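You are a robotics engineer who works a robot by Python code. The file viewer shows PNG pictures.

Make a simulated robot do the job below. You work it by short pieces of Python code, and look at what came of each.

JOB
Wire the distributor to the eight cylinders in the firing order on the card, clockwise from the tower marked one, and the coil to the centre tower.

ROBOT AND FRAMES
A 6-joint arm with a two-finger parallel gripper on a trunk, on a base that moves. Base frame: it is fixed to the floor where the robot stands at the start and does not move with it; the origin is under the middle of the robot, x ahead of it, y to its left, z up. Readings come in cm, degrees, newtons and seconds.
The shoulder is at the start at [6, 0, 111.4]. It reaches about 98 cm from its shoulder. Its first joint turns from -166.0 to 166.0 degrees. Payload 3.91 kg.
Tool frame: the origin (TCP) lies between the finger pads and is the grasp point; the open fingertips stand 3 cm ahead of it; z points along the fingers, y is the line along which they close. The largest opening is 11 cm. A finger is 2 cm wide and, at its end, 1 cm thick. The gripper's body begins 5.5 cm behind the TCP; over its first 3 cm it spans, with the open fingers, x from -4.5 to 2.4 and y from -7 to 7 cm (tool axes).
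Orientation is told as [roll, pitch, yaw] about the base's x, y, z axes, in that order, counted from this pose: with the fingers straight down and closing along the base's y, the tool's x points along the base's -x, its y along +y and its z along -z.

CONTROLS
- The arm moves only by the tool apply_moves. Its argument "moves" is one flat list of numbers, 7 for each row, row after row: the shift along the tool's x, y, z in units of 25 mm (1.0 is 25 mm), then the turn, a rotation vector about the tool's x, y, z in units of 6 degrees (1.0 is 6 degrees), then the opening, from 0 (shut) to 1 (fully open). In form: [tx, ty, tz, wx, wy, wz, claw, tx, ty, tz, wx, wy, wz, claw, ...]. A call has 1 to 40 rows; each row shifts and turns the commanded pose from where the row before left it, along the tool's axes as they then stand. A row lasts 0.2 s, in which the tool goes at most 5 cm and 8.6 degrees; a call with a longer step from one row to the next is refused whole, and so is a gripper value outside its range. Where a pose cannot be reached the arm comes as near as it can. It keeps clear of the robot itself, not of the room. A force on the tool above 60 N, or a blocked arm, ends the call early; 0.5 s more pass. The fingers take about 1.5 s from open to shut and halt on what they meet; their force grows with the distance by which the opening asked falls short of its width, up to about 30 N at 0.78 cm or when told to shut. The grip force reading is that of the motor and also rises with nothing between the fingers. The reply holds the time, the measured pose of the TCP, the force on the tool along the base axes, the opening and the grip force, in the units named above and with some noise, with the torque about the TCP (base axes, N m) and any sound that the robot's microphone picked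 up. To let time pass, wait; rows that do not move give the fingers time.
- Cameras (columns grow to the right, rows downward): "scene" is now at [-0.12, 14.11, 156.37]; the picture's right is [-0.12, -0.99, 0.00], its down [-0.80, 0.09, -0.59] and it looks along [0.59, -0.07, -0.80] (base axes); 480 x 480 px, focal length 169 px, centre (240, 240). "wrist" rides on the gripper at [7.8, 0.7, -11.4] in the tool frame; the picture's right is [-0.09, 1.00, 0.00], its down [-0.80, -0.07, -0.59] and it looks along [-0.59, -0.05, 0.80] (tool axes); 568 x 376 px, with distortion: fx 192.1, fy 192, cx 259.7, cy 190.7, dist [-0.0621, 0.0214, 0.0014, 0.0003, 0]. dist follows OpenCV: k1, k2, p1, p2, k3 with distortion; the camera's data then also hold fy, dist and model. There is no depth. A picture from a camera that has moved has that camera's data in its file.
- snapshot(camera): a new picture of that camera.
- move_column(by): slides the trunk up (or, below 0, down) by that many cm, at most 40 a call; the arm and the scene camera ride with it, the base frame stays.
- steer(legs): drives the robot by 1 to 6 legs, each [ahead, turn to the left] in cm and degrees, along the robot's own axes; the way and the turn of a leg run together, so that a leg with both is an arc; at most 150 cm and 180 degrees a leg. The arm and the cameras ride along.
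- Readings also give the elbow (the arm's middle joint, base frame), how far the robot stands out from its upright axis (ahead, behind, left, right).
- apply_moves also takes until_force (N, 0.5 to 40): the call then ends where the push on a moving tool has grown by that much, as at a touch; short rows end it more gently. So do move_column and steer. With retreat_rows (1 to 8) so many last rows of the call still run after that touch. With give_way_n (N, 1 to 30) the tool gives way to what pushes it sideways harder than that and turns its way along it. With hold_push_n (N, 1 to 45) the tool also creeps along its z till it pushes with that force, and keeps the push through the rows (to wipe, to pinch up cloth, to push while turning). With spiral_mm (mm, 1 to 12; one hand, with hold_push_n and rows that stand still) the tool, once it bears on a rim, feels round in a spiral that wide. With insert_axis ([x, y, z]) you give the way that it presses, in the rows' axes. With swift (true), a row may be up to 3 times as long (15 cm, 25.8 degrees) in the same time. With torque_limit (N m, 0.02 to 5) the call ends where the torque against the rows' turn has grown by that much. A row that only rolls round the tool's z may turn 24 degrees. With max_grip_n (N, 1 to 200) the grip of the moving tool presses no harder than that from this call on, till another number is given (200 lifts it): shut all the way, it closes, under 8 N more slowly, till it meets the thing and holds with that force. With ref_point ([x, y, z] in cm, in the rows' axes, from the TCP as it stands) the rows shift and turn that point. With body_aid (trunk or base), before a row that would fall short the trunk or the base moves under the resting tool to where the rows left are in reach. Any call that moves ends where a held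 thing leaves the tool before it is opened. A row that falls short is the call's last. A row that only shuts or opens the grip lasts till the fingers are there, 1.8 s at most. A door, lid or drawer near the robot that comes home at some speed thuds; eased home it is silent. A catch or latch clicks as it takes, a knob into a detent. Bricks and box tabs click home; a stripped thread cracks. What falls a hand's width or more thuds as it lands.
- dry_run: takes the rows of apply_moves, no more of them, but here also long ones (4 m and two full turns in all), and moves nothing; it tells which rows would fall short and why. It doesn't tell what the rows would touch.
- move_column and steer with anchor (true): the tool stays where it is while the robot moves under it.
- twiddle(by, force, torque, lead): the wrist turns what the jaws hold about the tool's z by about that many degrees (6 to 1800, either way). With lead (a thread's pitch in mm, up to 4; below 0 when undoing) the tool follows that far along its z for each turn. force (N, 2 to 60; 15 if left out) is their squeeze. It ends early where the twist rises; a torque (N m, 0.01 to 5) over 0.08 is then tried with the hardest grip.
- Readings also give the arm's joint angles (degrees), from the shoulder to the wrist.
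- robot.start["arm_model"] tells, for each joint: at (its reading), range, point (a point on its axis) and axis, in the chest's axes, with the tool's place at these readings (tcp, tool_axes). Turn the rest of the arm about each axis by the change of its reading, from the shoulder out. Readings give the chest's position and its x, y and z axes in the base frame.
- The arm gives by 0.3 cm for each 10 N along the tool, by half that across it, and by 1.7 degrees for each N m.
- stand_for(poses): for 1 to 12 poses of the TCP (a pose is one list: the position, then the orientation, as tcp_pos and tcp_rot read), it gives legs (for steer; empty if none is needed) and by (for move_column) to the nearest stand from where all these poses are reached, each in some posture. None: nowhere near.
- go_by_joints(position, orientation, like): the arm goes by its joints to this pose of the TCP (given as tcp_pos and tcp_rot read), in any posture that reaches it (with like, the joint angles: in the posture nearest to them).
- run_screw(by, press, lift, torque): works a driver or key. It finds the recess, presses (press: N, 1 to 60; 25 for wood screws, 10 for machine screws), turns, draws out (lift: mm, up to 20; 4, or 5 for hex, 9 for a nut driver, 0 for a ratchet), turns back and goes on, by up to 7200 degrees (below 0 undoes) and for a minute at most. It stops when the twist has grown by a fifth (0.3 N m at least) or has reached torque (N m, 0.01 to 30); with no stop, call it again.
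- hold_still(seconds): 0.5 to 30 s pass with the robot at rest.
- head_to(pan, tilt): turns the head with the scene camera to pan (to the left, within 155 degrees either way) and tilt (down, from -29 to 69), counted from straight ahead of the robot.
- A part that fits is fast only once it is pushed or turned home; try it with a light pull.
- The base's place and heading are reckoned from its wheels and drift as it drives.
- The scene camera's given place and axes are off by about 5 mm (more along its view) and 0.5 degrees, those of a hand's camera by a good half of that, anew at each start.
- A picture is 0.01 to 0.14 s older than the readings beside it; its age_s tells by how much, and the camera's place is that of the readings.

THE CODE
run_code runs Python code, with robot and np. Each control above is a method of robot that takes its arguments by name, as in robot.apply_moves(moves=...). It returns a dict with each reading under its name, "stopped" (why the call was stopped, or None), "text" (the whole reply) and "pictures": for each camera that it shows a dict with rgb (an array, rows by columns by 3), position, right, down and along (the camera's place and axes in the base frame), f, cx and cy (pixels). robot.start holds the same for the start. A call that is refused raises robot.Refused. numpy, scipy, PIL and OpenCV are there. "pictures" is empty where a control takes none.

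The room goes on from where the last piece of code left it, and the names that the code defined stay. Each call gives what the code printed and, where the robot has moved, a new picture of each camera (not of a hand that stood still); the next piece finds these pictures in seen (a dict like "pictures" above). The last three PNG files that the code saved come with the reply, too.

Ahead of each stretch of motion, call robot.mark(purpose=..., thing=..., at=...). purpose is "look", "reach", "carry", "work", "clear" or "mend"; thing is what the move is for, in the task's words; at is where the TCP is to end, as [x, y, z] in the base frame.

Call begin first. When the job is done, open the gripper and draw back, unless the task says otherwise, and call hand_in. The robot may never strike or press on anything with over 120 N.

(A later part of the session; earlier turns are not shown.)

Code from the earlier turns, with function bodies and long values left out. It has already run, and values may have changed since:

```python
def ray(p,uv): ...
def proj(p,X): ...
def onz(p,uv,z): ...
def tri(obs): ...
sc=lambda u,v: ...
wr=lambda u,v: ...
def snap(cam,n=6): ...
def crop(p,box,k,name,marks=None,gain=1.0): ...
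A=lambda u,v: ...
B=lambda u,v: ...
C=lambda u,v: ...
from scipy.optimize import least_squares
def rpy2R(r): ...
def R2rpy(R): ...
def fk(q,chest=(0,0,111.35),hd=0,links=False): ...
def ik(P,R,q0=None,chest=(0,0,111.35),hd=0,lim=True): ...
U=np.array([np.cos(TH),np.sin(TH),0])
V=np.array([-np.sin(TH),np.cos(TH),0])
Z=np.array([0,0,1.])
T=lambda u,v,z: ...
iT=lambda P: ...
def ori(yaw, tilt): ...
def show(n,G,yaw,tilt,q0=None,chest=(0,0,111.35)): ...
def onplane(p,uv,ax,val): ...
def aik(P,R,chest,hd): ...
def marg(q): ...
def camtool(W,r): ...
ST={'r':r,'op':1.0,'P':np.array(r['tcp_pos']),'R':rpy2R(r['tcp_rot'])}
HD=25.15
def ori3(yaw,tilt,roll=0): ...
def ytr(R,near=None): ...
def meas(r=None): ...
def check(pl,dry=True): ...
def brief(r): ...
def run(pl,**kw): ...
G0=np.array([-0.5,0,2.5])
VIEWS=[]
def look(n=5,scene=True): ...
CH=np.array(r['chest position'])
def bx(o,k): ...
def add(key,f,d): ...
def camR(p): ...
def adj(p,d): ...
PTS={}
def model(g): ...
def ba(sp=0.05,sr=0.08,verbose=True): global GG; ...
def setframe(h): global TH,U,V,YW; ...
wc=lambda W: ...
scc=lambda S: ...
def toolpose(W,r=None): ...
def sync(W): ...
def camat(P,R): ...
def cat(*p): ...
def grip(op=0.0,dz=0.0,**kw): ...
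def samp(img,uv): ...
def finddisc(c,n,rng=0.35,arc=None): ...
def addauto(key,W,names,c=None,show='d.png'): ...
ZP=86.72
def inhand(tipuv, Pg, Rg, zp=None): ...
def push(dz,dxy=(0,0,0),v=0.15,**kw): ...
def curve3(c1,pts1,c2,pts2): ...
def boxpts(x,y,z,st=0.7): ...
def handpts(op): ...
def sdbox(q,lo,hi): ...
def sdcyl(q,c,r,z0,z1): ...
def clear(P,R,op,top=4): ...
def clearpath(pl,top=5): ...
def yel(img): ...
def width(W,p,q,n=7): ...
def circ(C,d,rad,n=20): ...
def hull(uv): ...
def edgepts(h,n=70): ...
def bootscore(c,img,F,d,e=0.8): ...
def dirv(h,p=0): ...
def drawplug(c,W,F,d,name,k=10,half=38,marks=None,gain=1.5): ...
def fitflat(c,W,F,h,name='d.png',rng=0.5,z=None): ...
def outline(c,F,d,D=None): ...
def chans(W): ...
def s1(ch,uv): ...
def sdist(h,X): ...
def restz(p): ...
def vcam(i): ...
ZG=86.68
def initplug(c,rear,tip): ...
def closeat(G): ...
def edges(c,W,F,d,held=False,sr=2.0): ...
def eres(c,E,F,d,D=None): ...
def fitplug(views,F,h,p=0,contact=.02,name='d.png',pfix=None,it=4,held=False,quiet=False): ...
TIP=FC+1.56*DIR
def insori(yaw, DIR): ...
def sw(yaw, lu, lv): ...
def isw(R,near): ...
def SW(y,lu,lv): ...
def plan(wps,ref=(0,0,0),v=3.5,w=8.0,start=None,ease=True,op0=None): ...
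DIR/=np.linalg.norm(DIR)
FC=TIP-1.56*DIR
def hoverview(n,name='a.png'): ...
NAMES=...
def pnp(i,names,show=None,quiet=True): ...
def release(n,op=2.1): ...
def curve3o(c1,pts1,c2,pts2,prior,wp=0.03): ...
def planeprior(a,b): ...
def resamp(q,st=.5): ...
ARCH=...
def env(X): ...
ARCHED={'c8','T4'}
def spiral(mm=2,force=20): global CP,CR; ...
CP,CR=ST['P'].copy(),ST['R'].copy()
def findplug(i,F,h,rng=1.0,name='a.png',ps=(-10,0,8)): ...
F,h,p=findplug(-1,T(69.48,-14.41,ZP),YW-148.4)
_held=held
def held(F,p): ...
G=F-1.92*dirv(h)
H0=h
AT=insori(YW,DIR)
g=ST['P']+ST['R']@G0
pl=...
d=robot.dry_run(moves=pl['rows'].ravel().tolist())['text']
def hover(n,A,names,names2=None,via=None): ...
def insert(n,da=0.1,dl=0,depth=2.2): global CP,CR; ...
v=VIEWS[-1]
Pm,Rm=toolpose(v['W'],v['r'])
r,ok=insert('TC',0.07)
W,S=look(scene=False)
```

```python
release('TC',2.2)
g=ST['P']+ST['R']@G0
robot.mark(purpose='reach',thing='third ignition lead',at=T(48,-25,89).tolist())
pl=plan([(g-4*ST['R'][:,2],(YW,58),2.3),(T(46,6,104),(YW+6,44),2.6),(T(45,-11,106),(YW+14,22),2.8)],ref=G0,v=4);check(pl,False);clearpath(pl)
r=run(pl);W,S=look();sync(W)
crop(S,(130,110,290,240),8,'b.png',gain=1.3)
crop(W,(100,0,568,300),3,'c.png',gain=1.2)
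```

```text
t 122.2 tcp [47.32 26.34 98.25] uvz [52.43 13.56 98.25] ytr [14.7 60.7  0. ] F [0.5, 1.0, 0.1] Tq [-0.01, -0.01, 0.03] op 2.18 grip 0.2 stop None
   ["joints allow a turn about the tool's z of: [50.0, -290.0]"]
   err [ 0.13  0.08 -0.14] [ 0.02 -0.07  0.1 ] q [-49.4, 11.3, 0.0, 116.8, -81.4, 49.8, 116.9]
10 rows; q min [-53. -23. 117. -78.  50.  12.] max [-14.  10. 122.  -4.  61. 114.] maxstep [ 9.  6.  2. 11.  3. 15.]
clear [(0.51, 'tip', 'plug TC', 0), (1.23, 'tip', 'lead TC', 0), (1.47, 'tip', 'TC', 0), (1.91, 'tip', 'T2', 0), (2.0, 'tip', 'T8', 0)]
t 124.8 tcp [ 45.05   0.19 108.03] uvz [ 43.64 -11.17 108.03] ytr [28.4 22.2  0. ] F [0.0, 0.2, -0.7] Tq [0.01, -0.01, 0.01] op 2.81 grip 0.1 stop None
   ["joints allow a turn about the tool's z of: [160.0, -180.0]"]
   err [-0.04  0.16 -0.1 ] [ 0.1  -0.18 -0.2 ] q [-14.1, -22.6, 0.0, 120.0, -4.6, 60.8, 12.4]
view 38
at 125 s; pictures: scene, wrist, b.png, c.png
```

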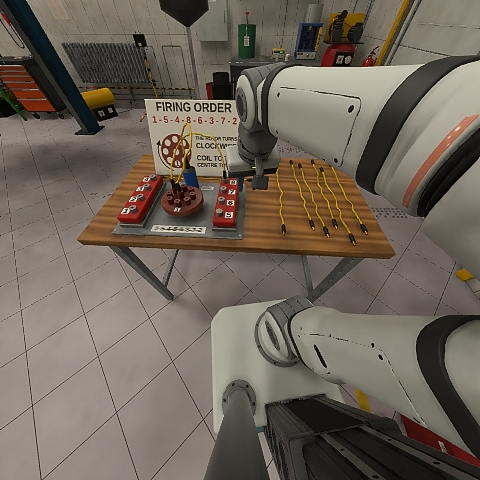

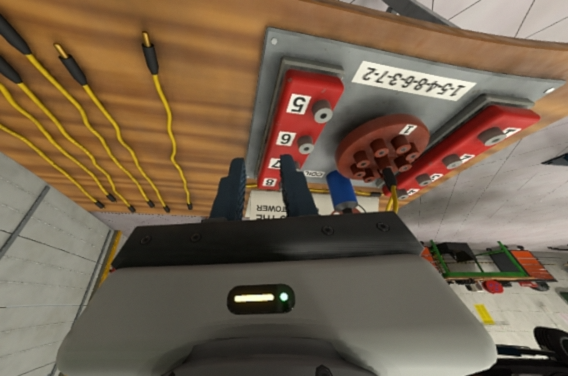

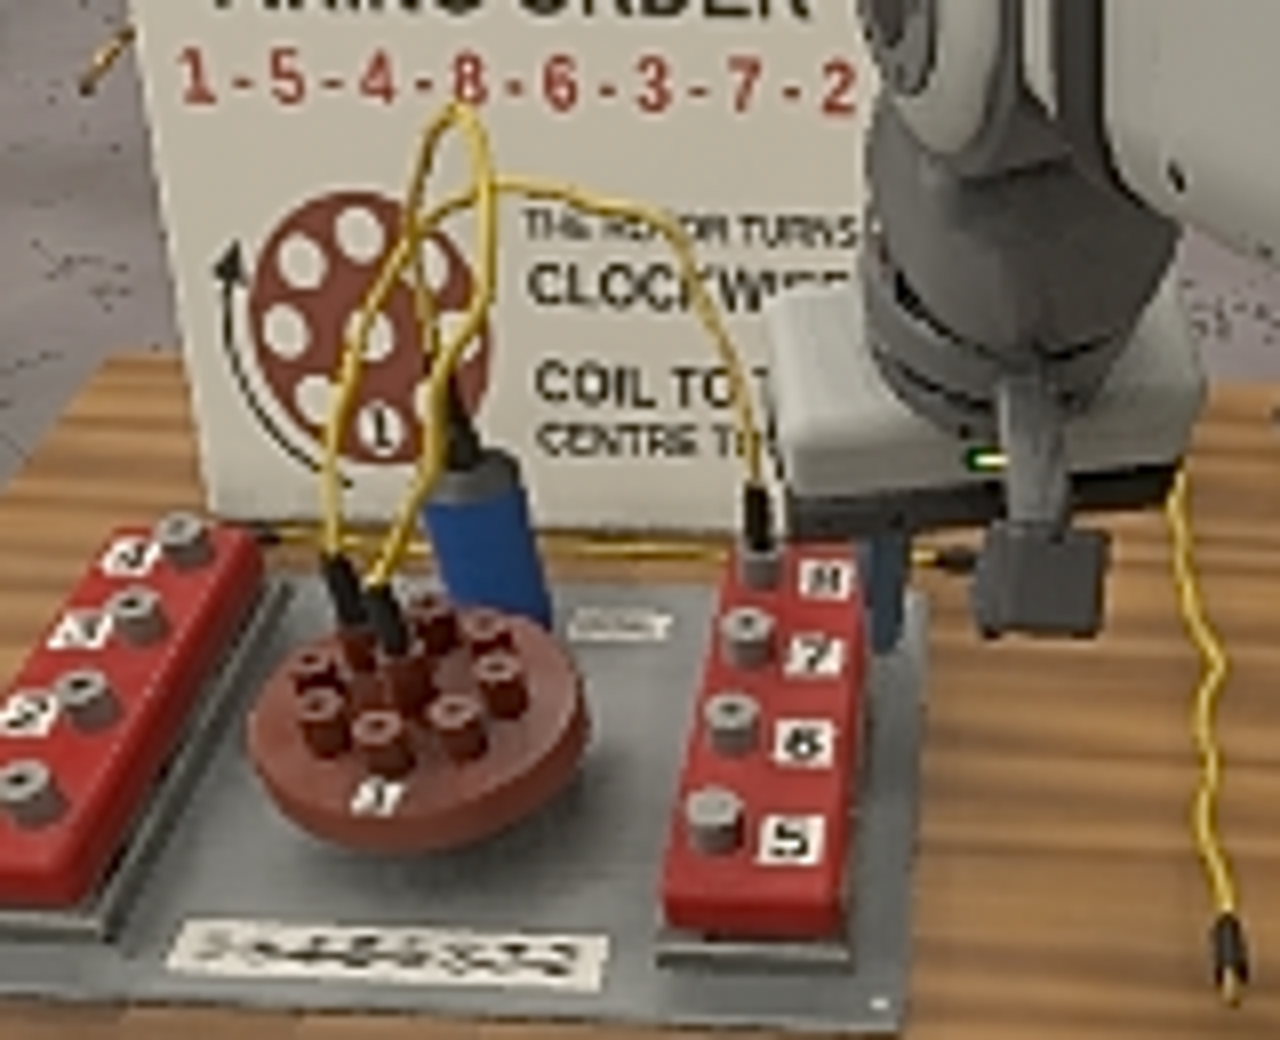

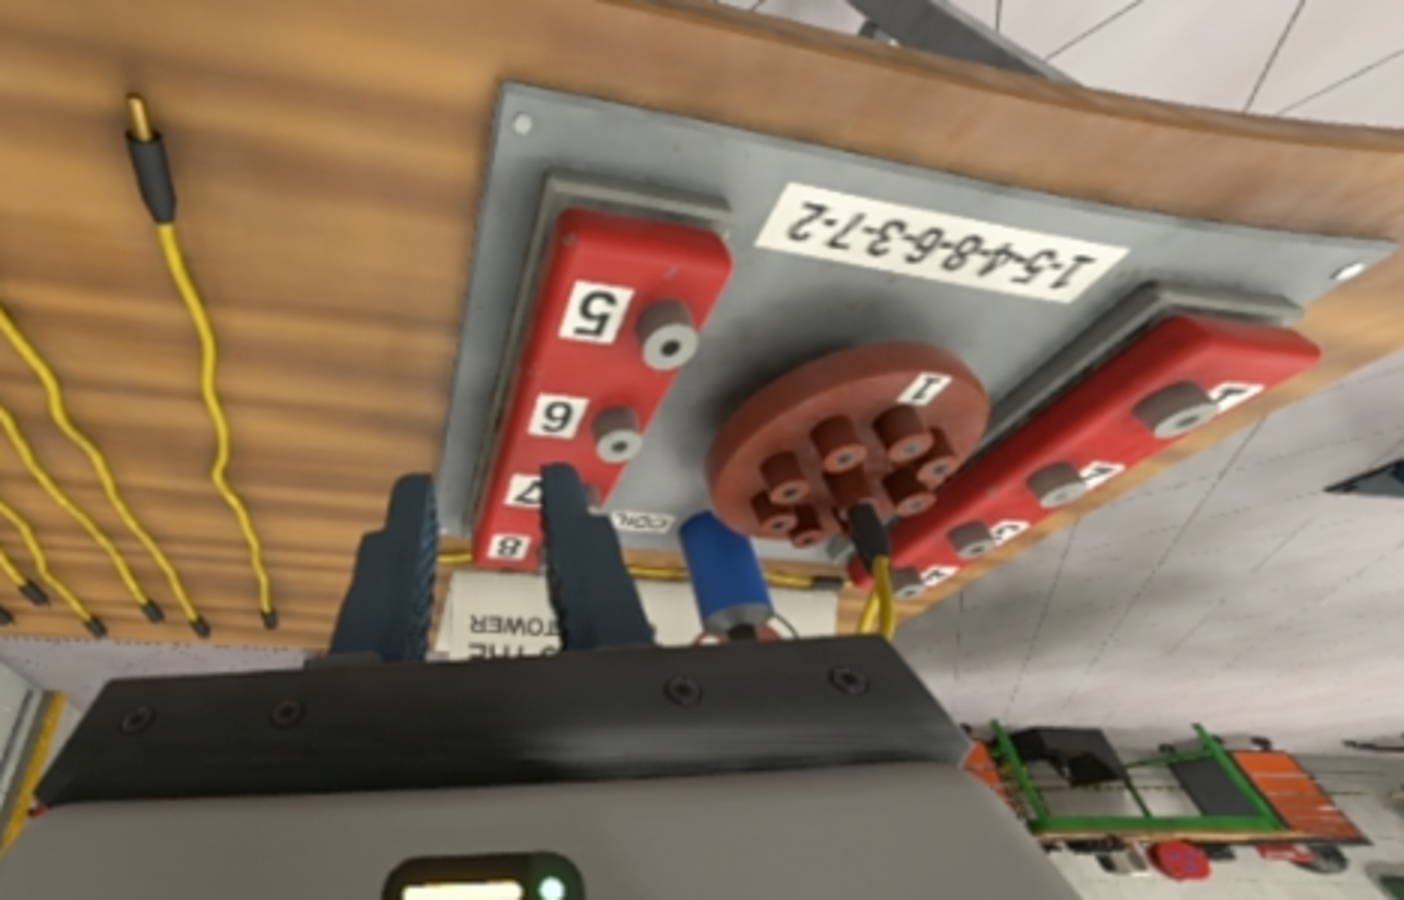

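```python
def archfit(cs,pts,a,b,L=40.6,verbose=True):
    A_,B_=PTS[a]+3.6*Z,PTS[b]+3.6*Z;e=(B_-A_)/np.linalg.norm(B_-A_);s_=np.cross(Z,e);s_/=np.linalg.norm(s_);up=np.cross(e,s_);out=[]
    for be in np.arange(-70,71,2):
        n=np.cos(np.radians(be))*s_-np.sin(np.radians(be))*up;X=[]
        for p_ in pts:
            o,d=ray(cs,p_);X.append(o+d*((A_-o)@n)/(d@n))
        X=np.r_[[A_],X,[B_]];out.append((np.linalg.norm(np.diff(X,axis=0),axis=1).sum(),be,X))
    if verbose: print([(int(b_),round(l,1)) for l,b_,_ in out if abs(l-L)<6])
    return out
cs=scc(S);k=bx((130,110),8)
o_=archfit(cs,[k(*x) for x in[(400,540),(425,495),(440,400),(465,345),(488,300),(492,230),(485,165),(460,105),(428,145),(412,230),(422,300)]],'TC','coil')
cw=camat(ST['P'],ST['R']);f=bx((100,0),3)
print(curve3o(cs,[k(*x) for x in[(375,585),(400,540),(415,512)]],cw,[f(880,555),f(887,635)],lambda X:0))
c37=vcam(37)[0];print('v37',curve3o(cs,[k(*x) for x in[(375,585),(390,558),(400,540)]],c37,[(263,194),(254,204),(252,215)],lambda X:0))
for l,b_,X in o_:
    if abs(l-40.6)<1.0: print(b_,iT(X).round(1).tolist())
```

```text
[]
[[ 54.82  13.75  98.98   0.  ]
 [ 53.58  11.41 102.08   0.01]
 [ 52.89  10.1  103.84   0.  ]]
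v37 [[ 54.28  13.47  99.35   0.01]
 [ 55.4   12.95  99.97   0.  ]
 [ 56.04  12.55 100.44   0.  ]]
at 125 s; pictures: none, as the robot has not moved
```

```python
def fitcable(A_,B_,traces,init=None,L=40.6,N=14,stiffA=0,stiffB=0,wb=1.0,seeds=((0,0,1),)):
    best=None
    for sd in seeds:
        t=np.linspace(0,1,N+1)[:,None];sd=np.array(sd,float);sd=sd[0]*U+sd[1]*V+sd[2]*Z;sd/=np.linalg.norm(sd)
        X0=A_+(B_-A_)*t+sd*np.sin(np.pi*t)*np.sqrt(max(L*L-np.sum((B_-A_)**2),1))*.43
        def f(x):
            X=np.r_[[A_],x.reshape(-1,3),[B_]];D=np.diff(X,axis=0);l=np.linalg.norm(D,axis=1);Dn=D/l[:,None]
            e=[(l-L/N)/.05,np.diff(Dn,axis=0).ravel()*wb/.25,(Dn[0]-Z)*stiffA/.25,(Dn[-1]+Z)*stiffB/.25]
            for c,pts,sg in traces:
                q=proj(c,X);a,b=q[:-1],q[1:];ab=b-a
                for p_ in pts:
                    tt=np.clip(((p_-a)*ab).sum(1)/((ab*ab).sum(1)+1e-9),0,1);dd=a+tt[:,None]*ab-p_;e.append(dd[np.argmin((dd*dd).sum(1))]/sg)
            return np.concatenate(e)
        o=least_squares(f,X0[1:-1].ravel(),max_nfev=60)
        if best is None or o.cost<best[0]: best=(o.cost,np.r_[[A_],o.x.reshape(-1,3),[B_]])
    print('cost %.1f'%best[0],iT(best[1]).round(1).tolist());return best[1]
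top=lambda n:PTS[n]+3.6*Z
tr=[(cs,np.array([k(*x) for x in[(400,540),(425,495),(440,400),(465,345),(488,300),(492,230),(485,165),(460,105),(428,145),(412,230),(422,300)]]),.5),(cw,np.array([f(884,590),f(887,630)]),1.)]
Xc=fitcable(top('TC'),top('coil'),tr,stiffB=1,seeds=((0,-.5,1),(-.5,-.5,1),(.3,-.3,1)))
tr=[(cs,np.array([k(*x) for x in[(330,500),(335,410),(355,330),(395,260),(440,210),(510,185),(590,200),(665,222),(705,290),(742,380),(755,450)]]),.5),(cw,np.array([f(866,625)]),1.5)]
X8=fitcable(top('T4'),top('c8'),tr,stiffB=1,seeds=((.5,0,1),(1,0,1)))
ARCH['a8']=resamp(iT(X8));ARCH['ac']=resamp(iT(Xc));ARCHED.add('TC')
crop(S,(130,110,290,240),8,'b.png',gain=1.3,marks=proj(cs,np.r_[Xc,X8]))
for hd_ in(-60,-45,-30,40,50,60,70,80,90,100):
  for t in(40,50,60):
    R=ori3(YW+hd_,t);P=PTS['T5']+[0,0,1.9]-R@G0;q=aik(P,R,CH,HD);print(hd_,t,None if q is None else q.round(0),[x for x in clear(P,R,2.0,5) if x[2]!='T5'][:3])
```

```text
cost 24.2 [[54.6, 13.5, 99.4], [53.7, 11.8, 101.5], [52.8, 10.1, 103.7], [52.3, 8.6, 106.1], [52.6, 7.7, 108.9], [53.5, 7.8, 111.7], [55.1, 8.0, 114.0], [57.6, 7.6, 115.5], [60.5, 7.2, 115.5], [62.8, 7.4, 113.8], [64.2, 7.9, 111.3], [65.2, 8.6, 108.7], [66.0, 9.6, 106.1], [66.9, 11.3, 103.9], [68.3, 13.5, 102.6]]
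cost 10.4 [[57.7, 16.6, 98.6], [60.2, 17.0, 100.0], [62.7, 17.2, 101.5], [65.1, 17.0, 103.0], [67.4, 16.3, 104.6], [69.4, 14.8, 106.1], [70.9, 12.8, 107.6], [71.6, 10.2, 108.5], [71.5, 7.3, 108.5], [71.0, 4.4, 108.2], [70.1, 1.8, 107.5], [68.7, 0.2, 105.5], [67.6, -1.0, 103.1], [66.7, -1.7, 100.4], [66.1, -1.8, 97.6]]
-60 40 [-42.  36.  69. -36.  93. 117.] [(-0.2, 'finger', 'a8'), (-0.11, 'finger', 'plug T4'), (0.16, 'tip', 'plug T4')]
-60 50 [-44.  39.  68. -44.  97. 119.] [(-0.21, 'finger', 'a8'), (-0.12, 'finger', 'plug T4'), (0.08, 'tip', 'plug T4')]
-60 60 [-46.  41.  69. -52. 101. 121.] [(-0.13, 'finger', 'a8'), (-0.13, 'finger', 'plug T4'), (0.03, 'cam', 'c2')]
-45 40 [-43.  30.  79. -40.  81. 109.] [(-0.45, 'finger', 'plug T4'), (-0.23, 'tip', 'plug T4'), (-0.09, 'finger', 'a8')]
-45 50 [-46.  32.  80. -49.  84. 114.] [(-0.48, 'finger', 'plug T4'), (-0.32, 'tip', 'plug T4'), (-0.12, 'finger', 'a8')]
-45 60 [-48.  34.  82. -57.  88. 119.] [(-0.45, 'finger', 'plug T4'), (-0.35, 'tip', 'plug T4'), (-0.23, 'finger', 'a8')]
-30 40 [-43.  24.  88. -43.  69. 100.] [(-0.65, 'finger', 'plug T4'), (-0.65, 'tip', 'plug T4'), (-0.4, 'finger', 'plug TC')]
-30 50 [-46.  25.  91. -54.  71. 109.] [(-0.56, 'finger', 'plug T4'), (-0.56, 'tip', 'plug T4'), (-0.49, 'finger', 'plug TC')]
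-30 60 [-48.  27.  94. -64.  74. 117.] [(-0.59, 'finger', 'plug T4'), (-0.59, 'tip', 'plug T4'), (-0.44, 'finger', 'plug TC')]
40 40 [-28.   9. 110.   3.  21.  -3.] [(-0.37, 'finger', 'plug TC'), (-0.19, 'finger', 'ac'), (-0.16, 'body', 'ac')]
40 50 [-28.   7. 117.  11.   6. -12.] [(-0.35, 'finger', 'plug TC'), (-0.26, 'finger', 'ac'), (-0.18, 'body', 'ac')]
40 60 [ -28.    6.  124.  172.   10. -173.] [(-0.37, 'finger', 'plug TC'), (-0.2, 'body', 'ac'), (-0.06, 'finger', 'ac')]
50 40 [-25.   9. 109.  24.  24. -33.] [(0.02, 'finger', 'ac'), (0.04, 'body', 'ac'), (0.08, 'wrist', 'ac')]
50 50 [-24.   7. 117.  60.  14. -69.] [(-0.0, 'body', 'ac'), (0.06, 'finger', 'ac'), (0.17, 'finger', 'plug TC')]
50 60 [ -23.    7.  123.  121.   17. -131.] [(-0.05, 'body', 'ac'), (0.17, 'finger', 'plug TC'), (0.57, 'finger', 'ac')]
60 40 [-21.  10. 108.  36.  31. -55.] [(-0.1, 'body', 'ac'), (0.1, 'wrist', 'ac'), (0.61, 'finger', 'plug TC')]
60 50 [-20.   9. 115.  66.  25. -84.] [(-0.05, 'body', 'ac'), (0.61, 'finger', 'plug TC'), (0.85, 'wrist', 'ac')]
60 60 [ -18.    9.  120.  101.   27. -119.] [(-0.17, 'body', 'ac'), (0.61, 'finger', 'plug TC'), (0.69, 'cam', 'c6')]
70 40 [-19.  12. 105.  43.  38. -69.] [(-0.08, 'body', 'ac'), (0.16, 'wrist', 'ac'), (0.93, 'finger', 'plug TC')]
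70 50 [-16.  11. 111.  65.  35. -92.] [(-0.03, 'body', 'ac'), (0.93, 'finger', 'plug TC'), (1.17, 'tip', 'TC')]
70 60 [ -14.   12.  117.   89.   38. -115.] [(-0.09, 'body', 'ac'), (0.03, 'cam', 'c6'), (0.96, 'finger', 'plug TC')]
80 40 [-17.  15. 102.  45.  46. -80.] [(-0.14, 'body', 'ac'), (1.17, 'finger', 'plug TC'), (1.33, 'tip', 'TC')]
80 50 [-14.  14. 107.  63.  45. -97.] [(-0.04, 'body', 'ac'), (1.28, 'finger', 'plug TC'), (1.33, 'tip', 'TC')]
80 60 [ -12.   15.  112.   81.   48. -115.] [(0.02, 'body', 'ac'), (0.03, 'cam', 'c6'), (1.3, 'tip', 'T6')]
90 40 [-15.  18.  97.  45.  55. -88.] [(-0.15, 'body', 'ac'), (1.36, 'tip', 'T6'), (1.46, 'tip', 'TC')]
90 50 [ -12.   18.  102.   60.   55. -102.] [(0.19, 'body', 'ac'), (1.33, 'tip', 'T6'), (1.42, 'tip', 'TC')]
90 60 [ -10.   19.  106.   74.   58. -115.] [(0.18, 'cam', 'c7'), (0.74, 'body', 'ac'), (1.21, 'tip', 'T6')]
100 40 [-14.  21.  92.  44.  63. -95.] [(-0.13, 'body', 'ac'), (1.15, 'tip', 'T6'), (1.55, 'wrist', 'ac')]
100 50 [ -11.   22.   96.   57.   64. -106.] [(-0.09, 'body', 'ac'), (1.15, 'tip', 'T6'), (1.53, 'tip', 'TC')]
100 60 [  -9.   23.  100.   68.   67. -116.] [(0.27, 'cam', 'c7'), (0.95, 'body', 'ac'), (1.08, 'tip', 'T6')]
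at 125 s; pictures: b.png
```

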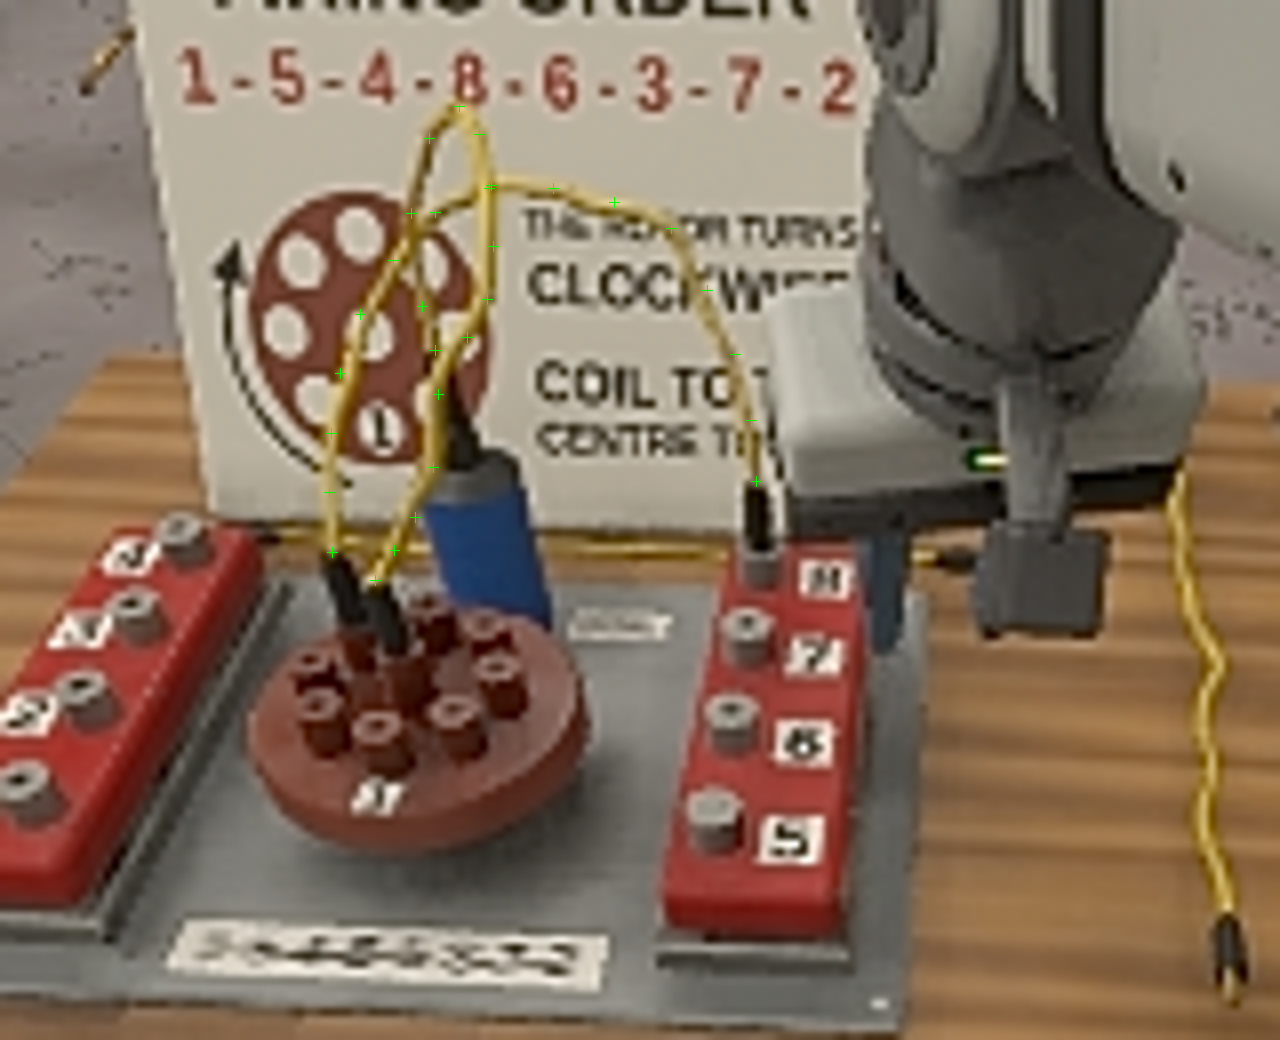

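```python
def pick(F,h,tilt,via=(),op=2.7,up=4,dh=0,w=8):
    G=F-1.92*dirv(h);G[2]=ZG+.12;y=h+dh+180;y+=360*round((ST['yaw']-y)/360) if not via else 360*round(((via[-1][1][1] if isinstance(via[-1][1][0],str) else via[-1][1][0])-y)/360)
    pl=plan(list(via)+[(G+[0,0,up],(y,-tilt+3),op),(G,(y,-tilt),op)],ref=G0,v=4,w=w);check(pl,False);clearpath(pl);return pl
def settle(F,h,rng=1.0):
    W,S=look(scene=False);sync(W);F,h,p=findplug(-1,F,h,rng,ps=(0,));g=ST['P']+ST['R']@G0
    print('G0',iT(g),'wanted',iT(F-1.92*dirv(h)));return F,h,p
def close(F,h,p):
    global H0
    G=F-1.92*dirv(h);G[2]=ZG+.02;H0=h
    r=closeat(G);W,S=look(scene=False);sync(W);F=F.copy();F[2]=restz(p);held(F,p);return 1.2<r['opening']<1.45
F3=T(44.59,-25.11,ZP);h3=YW+178.6
robot.mark(purpose='reach',thing='third ignition lead, near plug',at=T(47.9,-25.1,88.8).tolist())
pl=pick(F3,h3,45,via=[(T(45,-21,98),(YW+6,-14),2.7)])
r=run(pl);F,h,p=settle(F3,h3)
```

```text
11 rows; q min [-11. -21. 107.  -3.  64.  -2.] max [ 13.  23. 119.  -0.  97.   9.] maxstep [5. 6. 2. 2. 6. 4.]
clear [(0.16, 'tip', 'table', 10), (2.14, 'finger', 'table', 10), (3.63, 'body', 'table', 10), (8.58, 'wrist', 'table', 10), (9.39, 'body', 'plate', 10)]
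t 127.4 tcp [ 52.58 -12.38  89.  ] uvz [ 47.76 -25.23  89.  ] ytr [ 13.3 -45.1  -0.1] F [-0.1, 0.9, 0.2] Tq [0.03, -0.01, 0.02] op 2.81 grip 0.1 stop None
   ["joints allow a turn about the tool's z of: [170.0, -170.0]"]
   err [-0.15 -0.08  0.08] [-0.09  0.08  0.07] q [12.8, 22.7, 0.0, 108.7, -0.6, 93.6, -0.7]
view 39
plug front [ 44.55 -25.13  86.75] heading from u 177.5 pitch -0.6 above rest 0.00 rms 0.138 [102]
G0 [ 46.32 -25.21  86.82] wanted [ 46.47 -25.21  86.75]
at 127 s; pictures: scene, wrist, a.png
```

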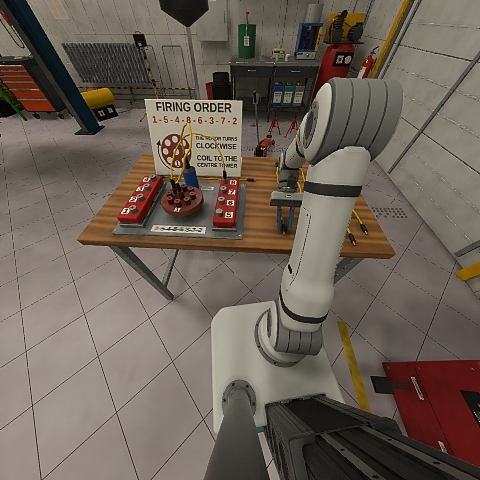

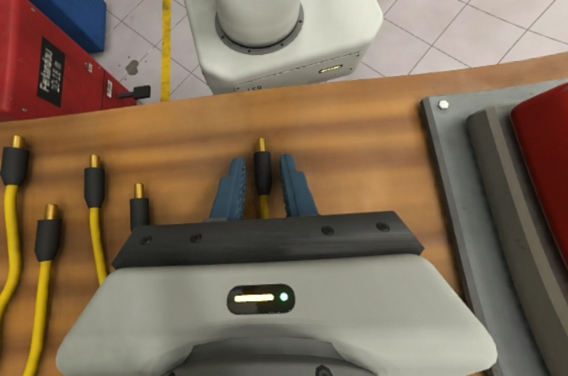

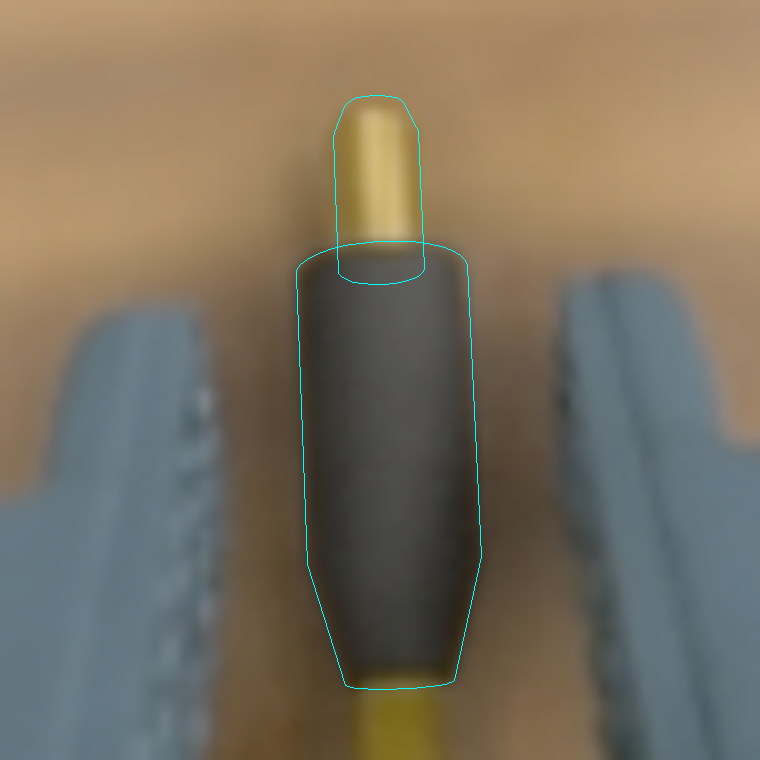

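```python
ok=close(F,h,0)
A6=insori(YW-15,DIR)
robot.mark(purpose='carry',thing='third lead to cylinder 6',at=(PTS['c6']-ori3(*A6)@TIP).tolist())
pl=plan([(T(47,-24,91.5),(YW-2,-36)),(T(49,-14,100),(YW-10,-2)),(T(52.6,-2.2,102),(YW-15,36))],ref=G0,v=3.5,w=7.5);check(pl,False);clearpath(pl)
if ok:
    r=run(pl);W,S=look();sync(W)
    crop(W,(0,0,480,260),3,'b.png',gain=1.3);crop(S,(130,110,330,260),7,'c.png',gain=1.3)
```

```text
t 128.0 tcp [ 52.62 -12.23  88.99] uvz [ 47.84 -25.1   88.99] ytr [ 13.2 -45.    0. ] F [0.7, -0.1, -0.4] Tq [0.04, -0.03, 0.0] op 1.32 grip 29.9 stop None
   ["joints allow a turn about the tool's z of: [170.0, -170.0]"]
   err [-0.08  0.13  0.17] [ 0.03 -0.05 -0.05] q [12.8, 22.9, 0.0, 108.5, -0.6, 93.6, -0.6]
view 40
held shift [0.11 0.04] FC [0.82 0.04 3.9 ] DIR [0.71 0.   0.71] alpha 45.0 face beyond finger corner 0.58 axis over low corner 0.58
13 rows; q min [-33.  -8. 108. -38.  55.  -0.] max [ 13.  20. 116.   3.  94.  77.] maxstep [ 6.  5.  1. 10.  6. 12.]
clear [(1.77, 'tip', 'table', 0), (3.46, 'body', 'ac', 12), (3.84, 'finger', 'table', 0), (5.63, 'body', 'table', 0), (6.81, 'tip', 'c6', 12)]
t 131.2 tcp [ 49.58  11.34 103.68] uvz [ 50.84  -1.52 103.68] ytr [-0.1 35.6  0. ] F [-0.5, -0.2, -0.7] Tq [0.0, 0.03, -0.03] op 1.32 grip 30.1 stop None
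   ["joints allow a turn about the tool's z of: [90.0, -250.0]"]
   err [-0.    0.2  -0.05] [0.  0.4 0.3] q [-33.1, -5.1, 0.0, 115.5, -37.3, 55.4, 76.3]
view 41
at 131 s; pictures: scene, wrist, a.png, b.png, c.png
```

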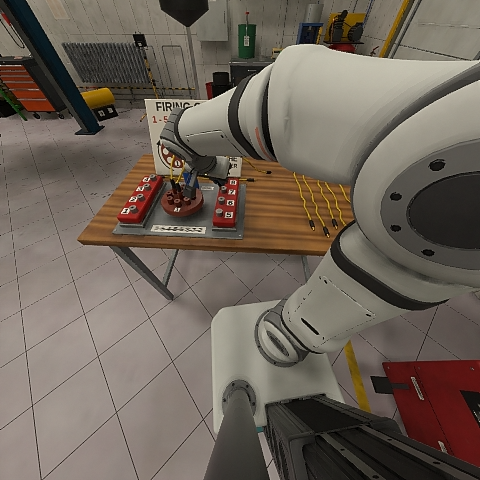

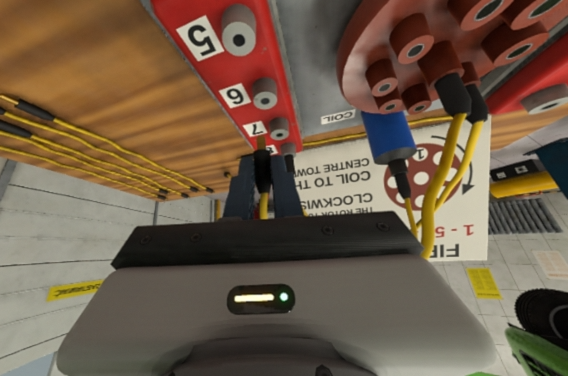

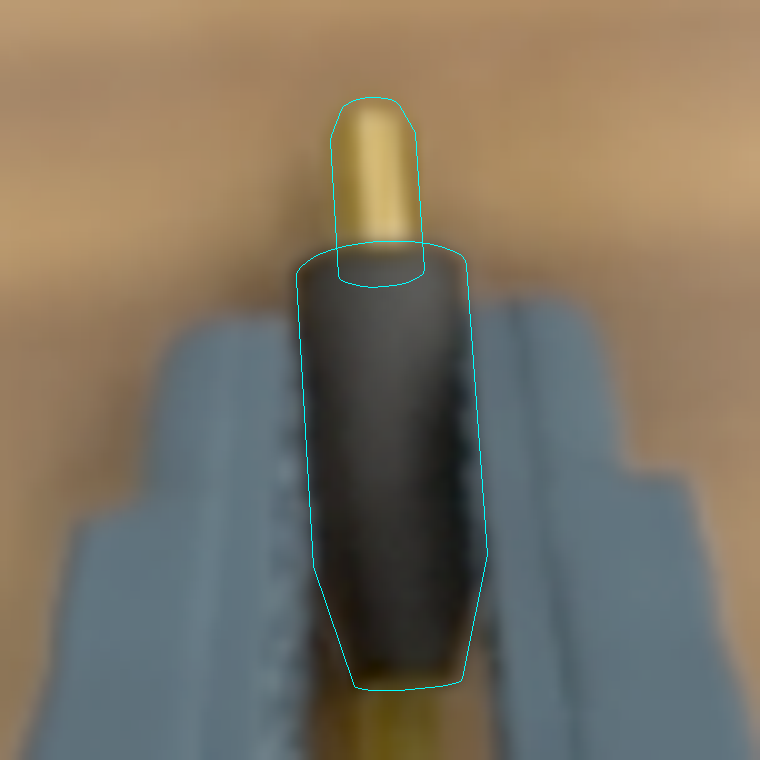

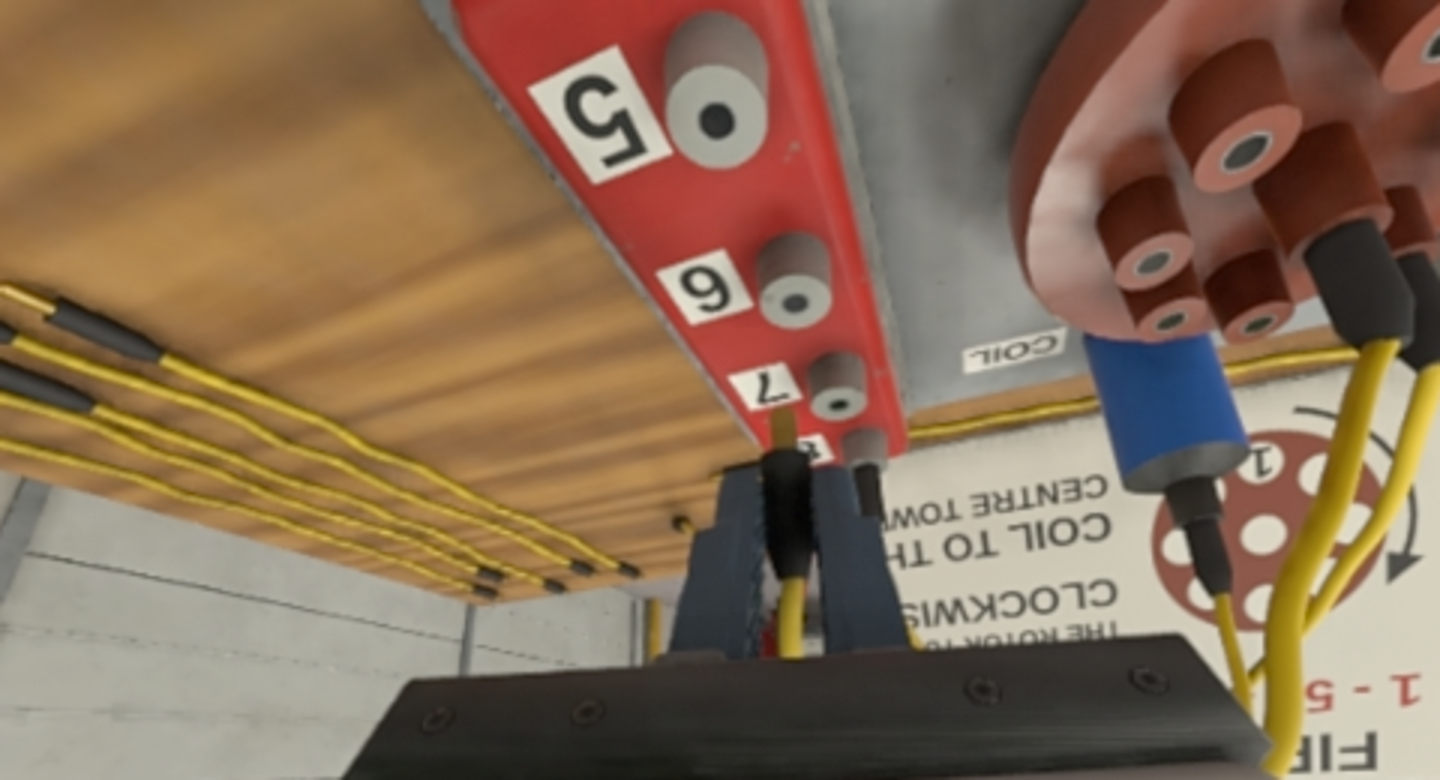

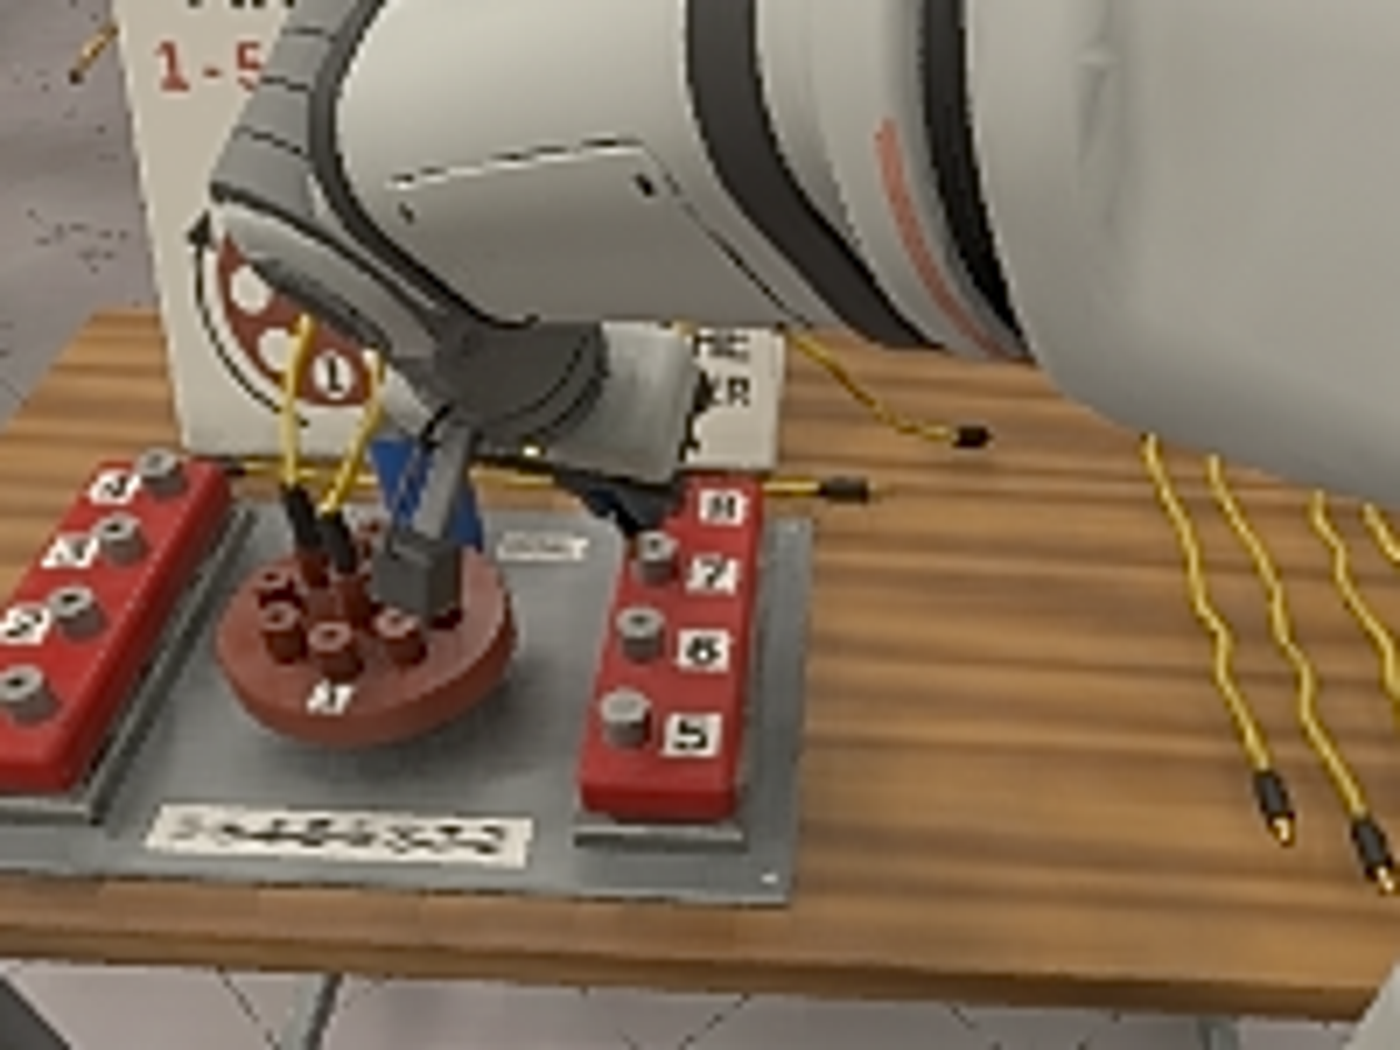

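```python
def plug_in(n,A,names,via=None,da=0.06):
    ST['P'],ST['R']=pnp(-1,names)
    X=PTS[n]+da*dirv(A[0])
    pl=plan((via or [])+[(X+[0,0,0.55],A)],ref=TIP,v=2.2,w=5);check(pl,False);clearpath(pl)
    r=run(pl);W,S=look(2,scene=False);hoverview(n,'a.png')
    Pm,Rm=toolpose(W,r);dv=iT(Pm+Rm@TIP-PTS[n]);print('read',dv)
    if np.hypot(*dv[:2])>0.42: print('HOLD');return False
    r,ok=insert(n,da);print('SNAP' if ok else 'NO SNAP')
    W,S=look(3,scene=False);sync(W);hoverview(n,'b.png');return ok
ok=plug_in('c6',A6,['c5','c6','c7','T7','T8','T6','T5','T1'])
```

```text
pnp shift uvz [ 0.12 -0.12  0.08] [-0.04 -0.03 -0.04] {'c5': 0.1, 'c6': 0.0, 'c7': 0.1, 'T7': 0.2, 'T8': 0.1, 'T6': 0.0, 'T5': 0.1, 'T1': 0.1}
4 rows; q min [-37.  -5. 117. -55.  50.  80.] max [-34.  -3. 123. -40.  54.  96.] maxstep [2. 1. 3. 7. 2. 8.]
clear [(2.69, 'tip', 'c6', 3), (2.95, 'body', 'ac', 2), (4.69, 'tip', 'bankR', 3), (4.87, 'tip', 'c5', 3), (4.95, 'finger', 'c6', 3)]
t 132.7 tcp [49.92 11.83 99.22] uvz [51.29 -1.14 99.22] ytr [-0.3 45.2 -0.3] F [-0.3, 0.2, 0.4] Tq [0.03, 0.02, 0.02] op 1.32 grip 29.8 stop None
   ["joints allow a turn about the tool's z of: [70.0, -270.0]"]
   err [-0.06  0.08 -0.22] [-0.28 -0.17  0.12] q [-37.0, -2.4, 0.0, 123.7, -55.5, 50.0, 96.6]
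view 42
tip - socket [ 0.06 -0.02  0.55]
read [0.06 0.02 0.42]
t 134.8 tcp [49.82 11.72 97.89] uvz [51.17 -1.22 97.89] ytr [-0.4 45.4 -0.2] F [1.7, 0.1, 3.4] Tq [0.01, -0.06, -0.01] op 1.32 grip 30.2 stop None
   ["joints allow a turn about the tool's z of: [70.0, -270.0]"]
   err [-0.16 -0.03 -0.  ] [-0.21 -0.37 -0.01] q [-37.0, -1.4, 0.0, 125.2, -57.6, 48.6, 99.6]
tip [-0.07 -0.03 -0.99]
t 136.1 tcp [49.97 11.66 97.07] uvz [51.3  -1.31 97.07] ytr [-0.3 46.   0. ] F [1.2, 0.8, 13.1] Tq [0.06, -0.26, 0.03] op 1.32 grip 30.1 stop None
   ["joints allow a turn about the tool's z of: [70.0, -270.0]", 'heard: snap']
   err [-0.01 -0.09  0.38] [-0.01 -0.97  0.1 ] q [-37.1, -0.9, 0.0, 126.2, -59.5, 47.7, 102.0]
tip [ 0.11 -0.12 -1.79]
SNAP
view 43
tip - socket [ 0.12 -0.05 -1.7 ]
at 136 s; pictures: scene, wrist, a.png, b.png
```

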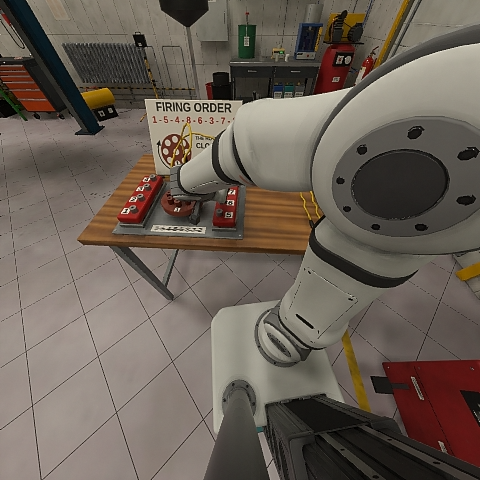

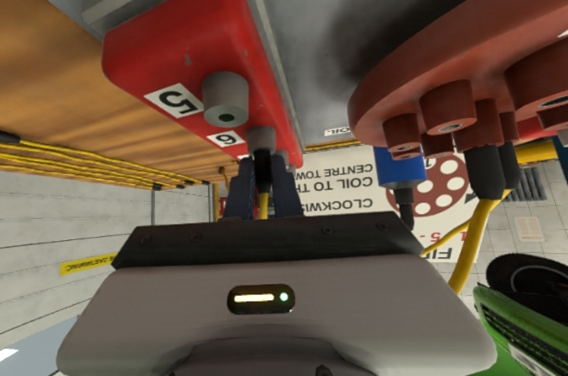

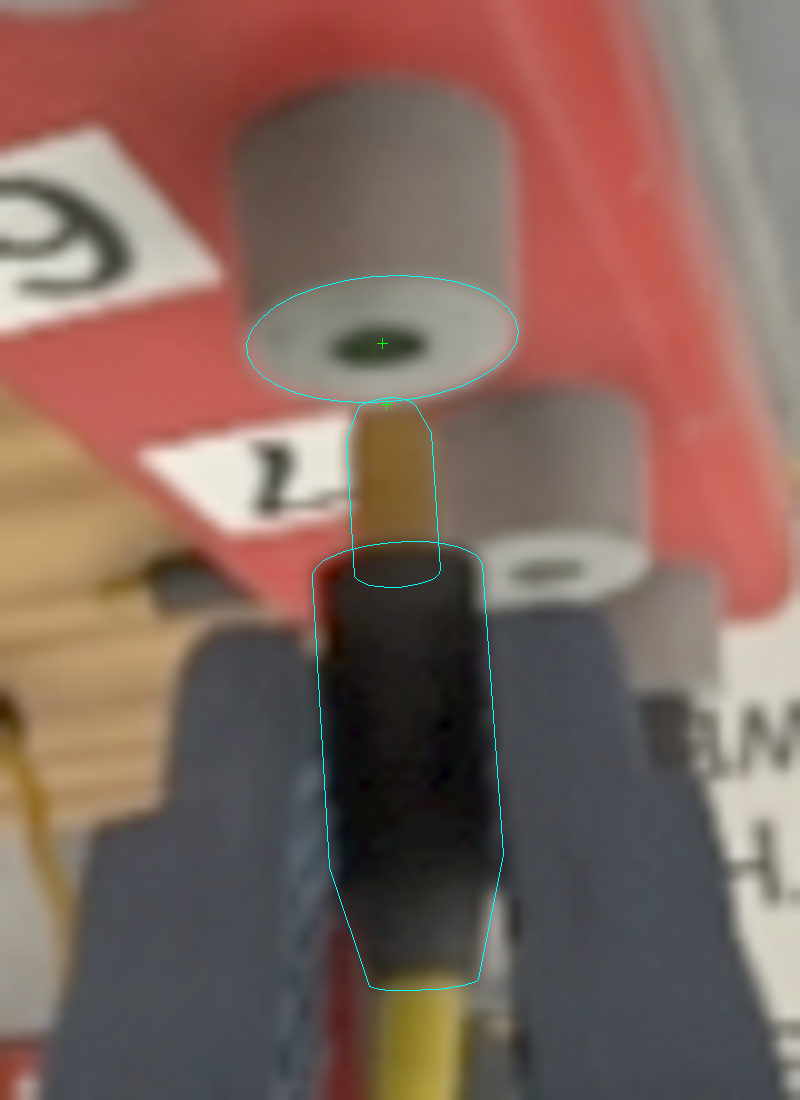

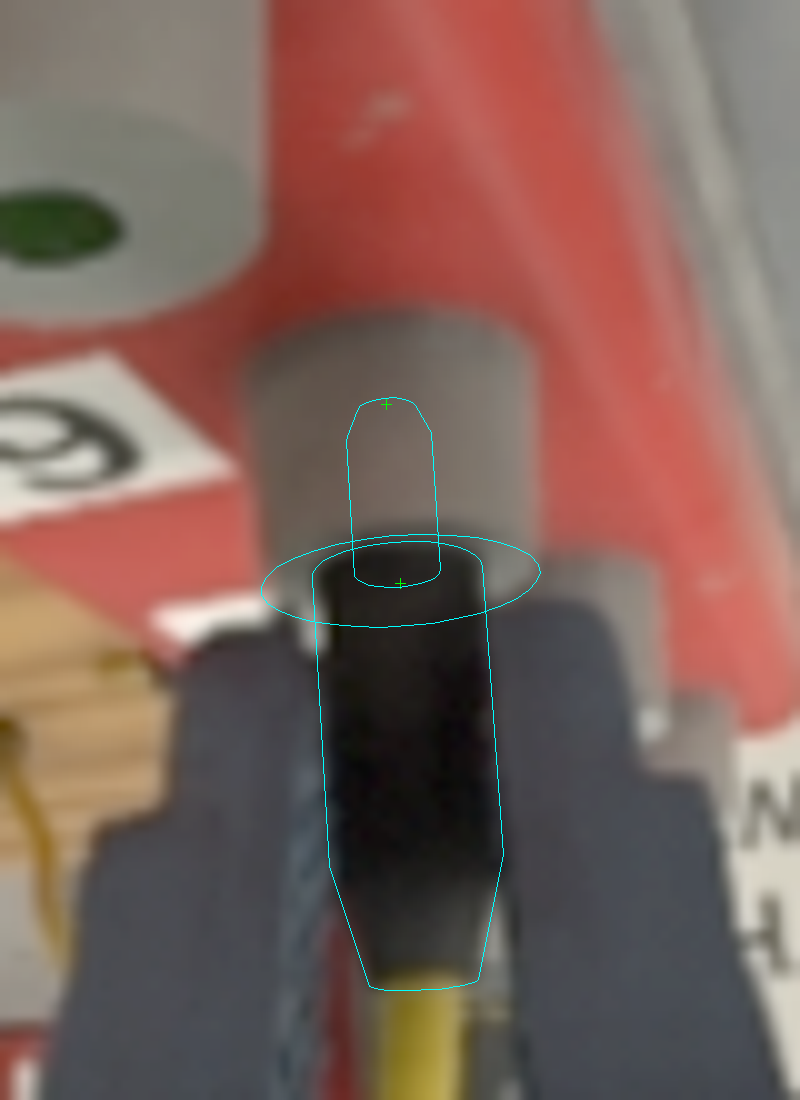

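```python
release('c6',2.3)
g=ST['P']+ST['R']@G0
robot.mark(purpose='reach',thing='free plug of the lead from cylinder 6',at=T(80,-20,89).tolist())
pl=plan([(g-4*ST['R'][:,2],(0,44),2.5),(T(50,-12,104),SW(18,32,0),2.8),(T(62,-24,106),SW(70,22,0),2.8),(T(77,-25,101),SW(125,10,-2),2.8)],ref=G0,v=4);check(pl,False);clearpath(pl)
r=run(pl);W,S=look();sync(W)
crop(S,(160,110,320,240),8,'b.png',gain=1.3)
crop(W,(50,0,500,280),3,'c.png',gain=1.2)
```

```text
t 137.3 tcp [49.88 11.76 97.18] uvz [51.23 -1.19 97.18] ytr [-0.7 45.4 -0.1] F [0.1, -0.9, 0.0] Tq [0.01, 0.02, 0.01] op 2.32 grip 0.1 stop None
   ["joints allow a turn about the tool's z of: [70.0, -270.0]"]
   err [-0.1   0.01 -0.06] [-0.07 -0.37 -0.27] q [-36.9, -0.7, 0.0, 125.8, -58.5, 48.0, 101.3]
20 rows; q min [ -39.  -20.   65.  -56.   47. -111.] max [ 13.  30. 125.   1.  76.  99.] maxstep [ 9.  6.  6. 11.  3. 22.]
clear [(0.84, 'tip', 'plug c6', 0), (1.35, 'tip', 'lead c6', 0), (2.21, 'tip', 'c6', 0), (2.88, 'finger', 'plug c6', 0), (2.89, 'finger', 'lead c6', 0)]
t 141.8 tcp [ 80.84  -5.14 103.33] uvz [ 76.93 -25.35 103.33] ytr [125.4  -5.5  -8.3] F [0.9, 0.1, 1.0] Tq [0.0, -0.02, 0.0] op 2.83 grip 0.0 stop None
   ["joints allow a turn about the tool's z of: [280.0, -60.0]"]
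   err [ 0.18  0.08 -0.18] [-0.28  0.29 -0.03] q [11.5, 29.8, 0.0, 64.3, -2.0, 76.1, -110.9]
view 44
at 142 s; pictures: scene, wrist, b.png, c.png
```

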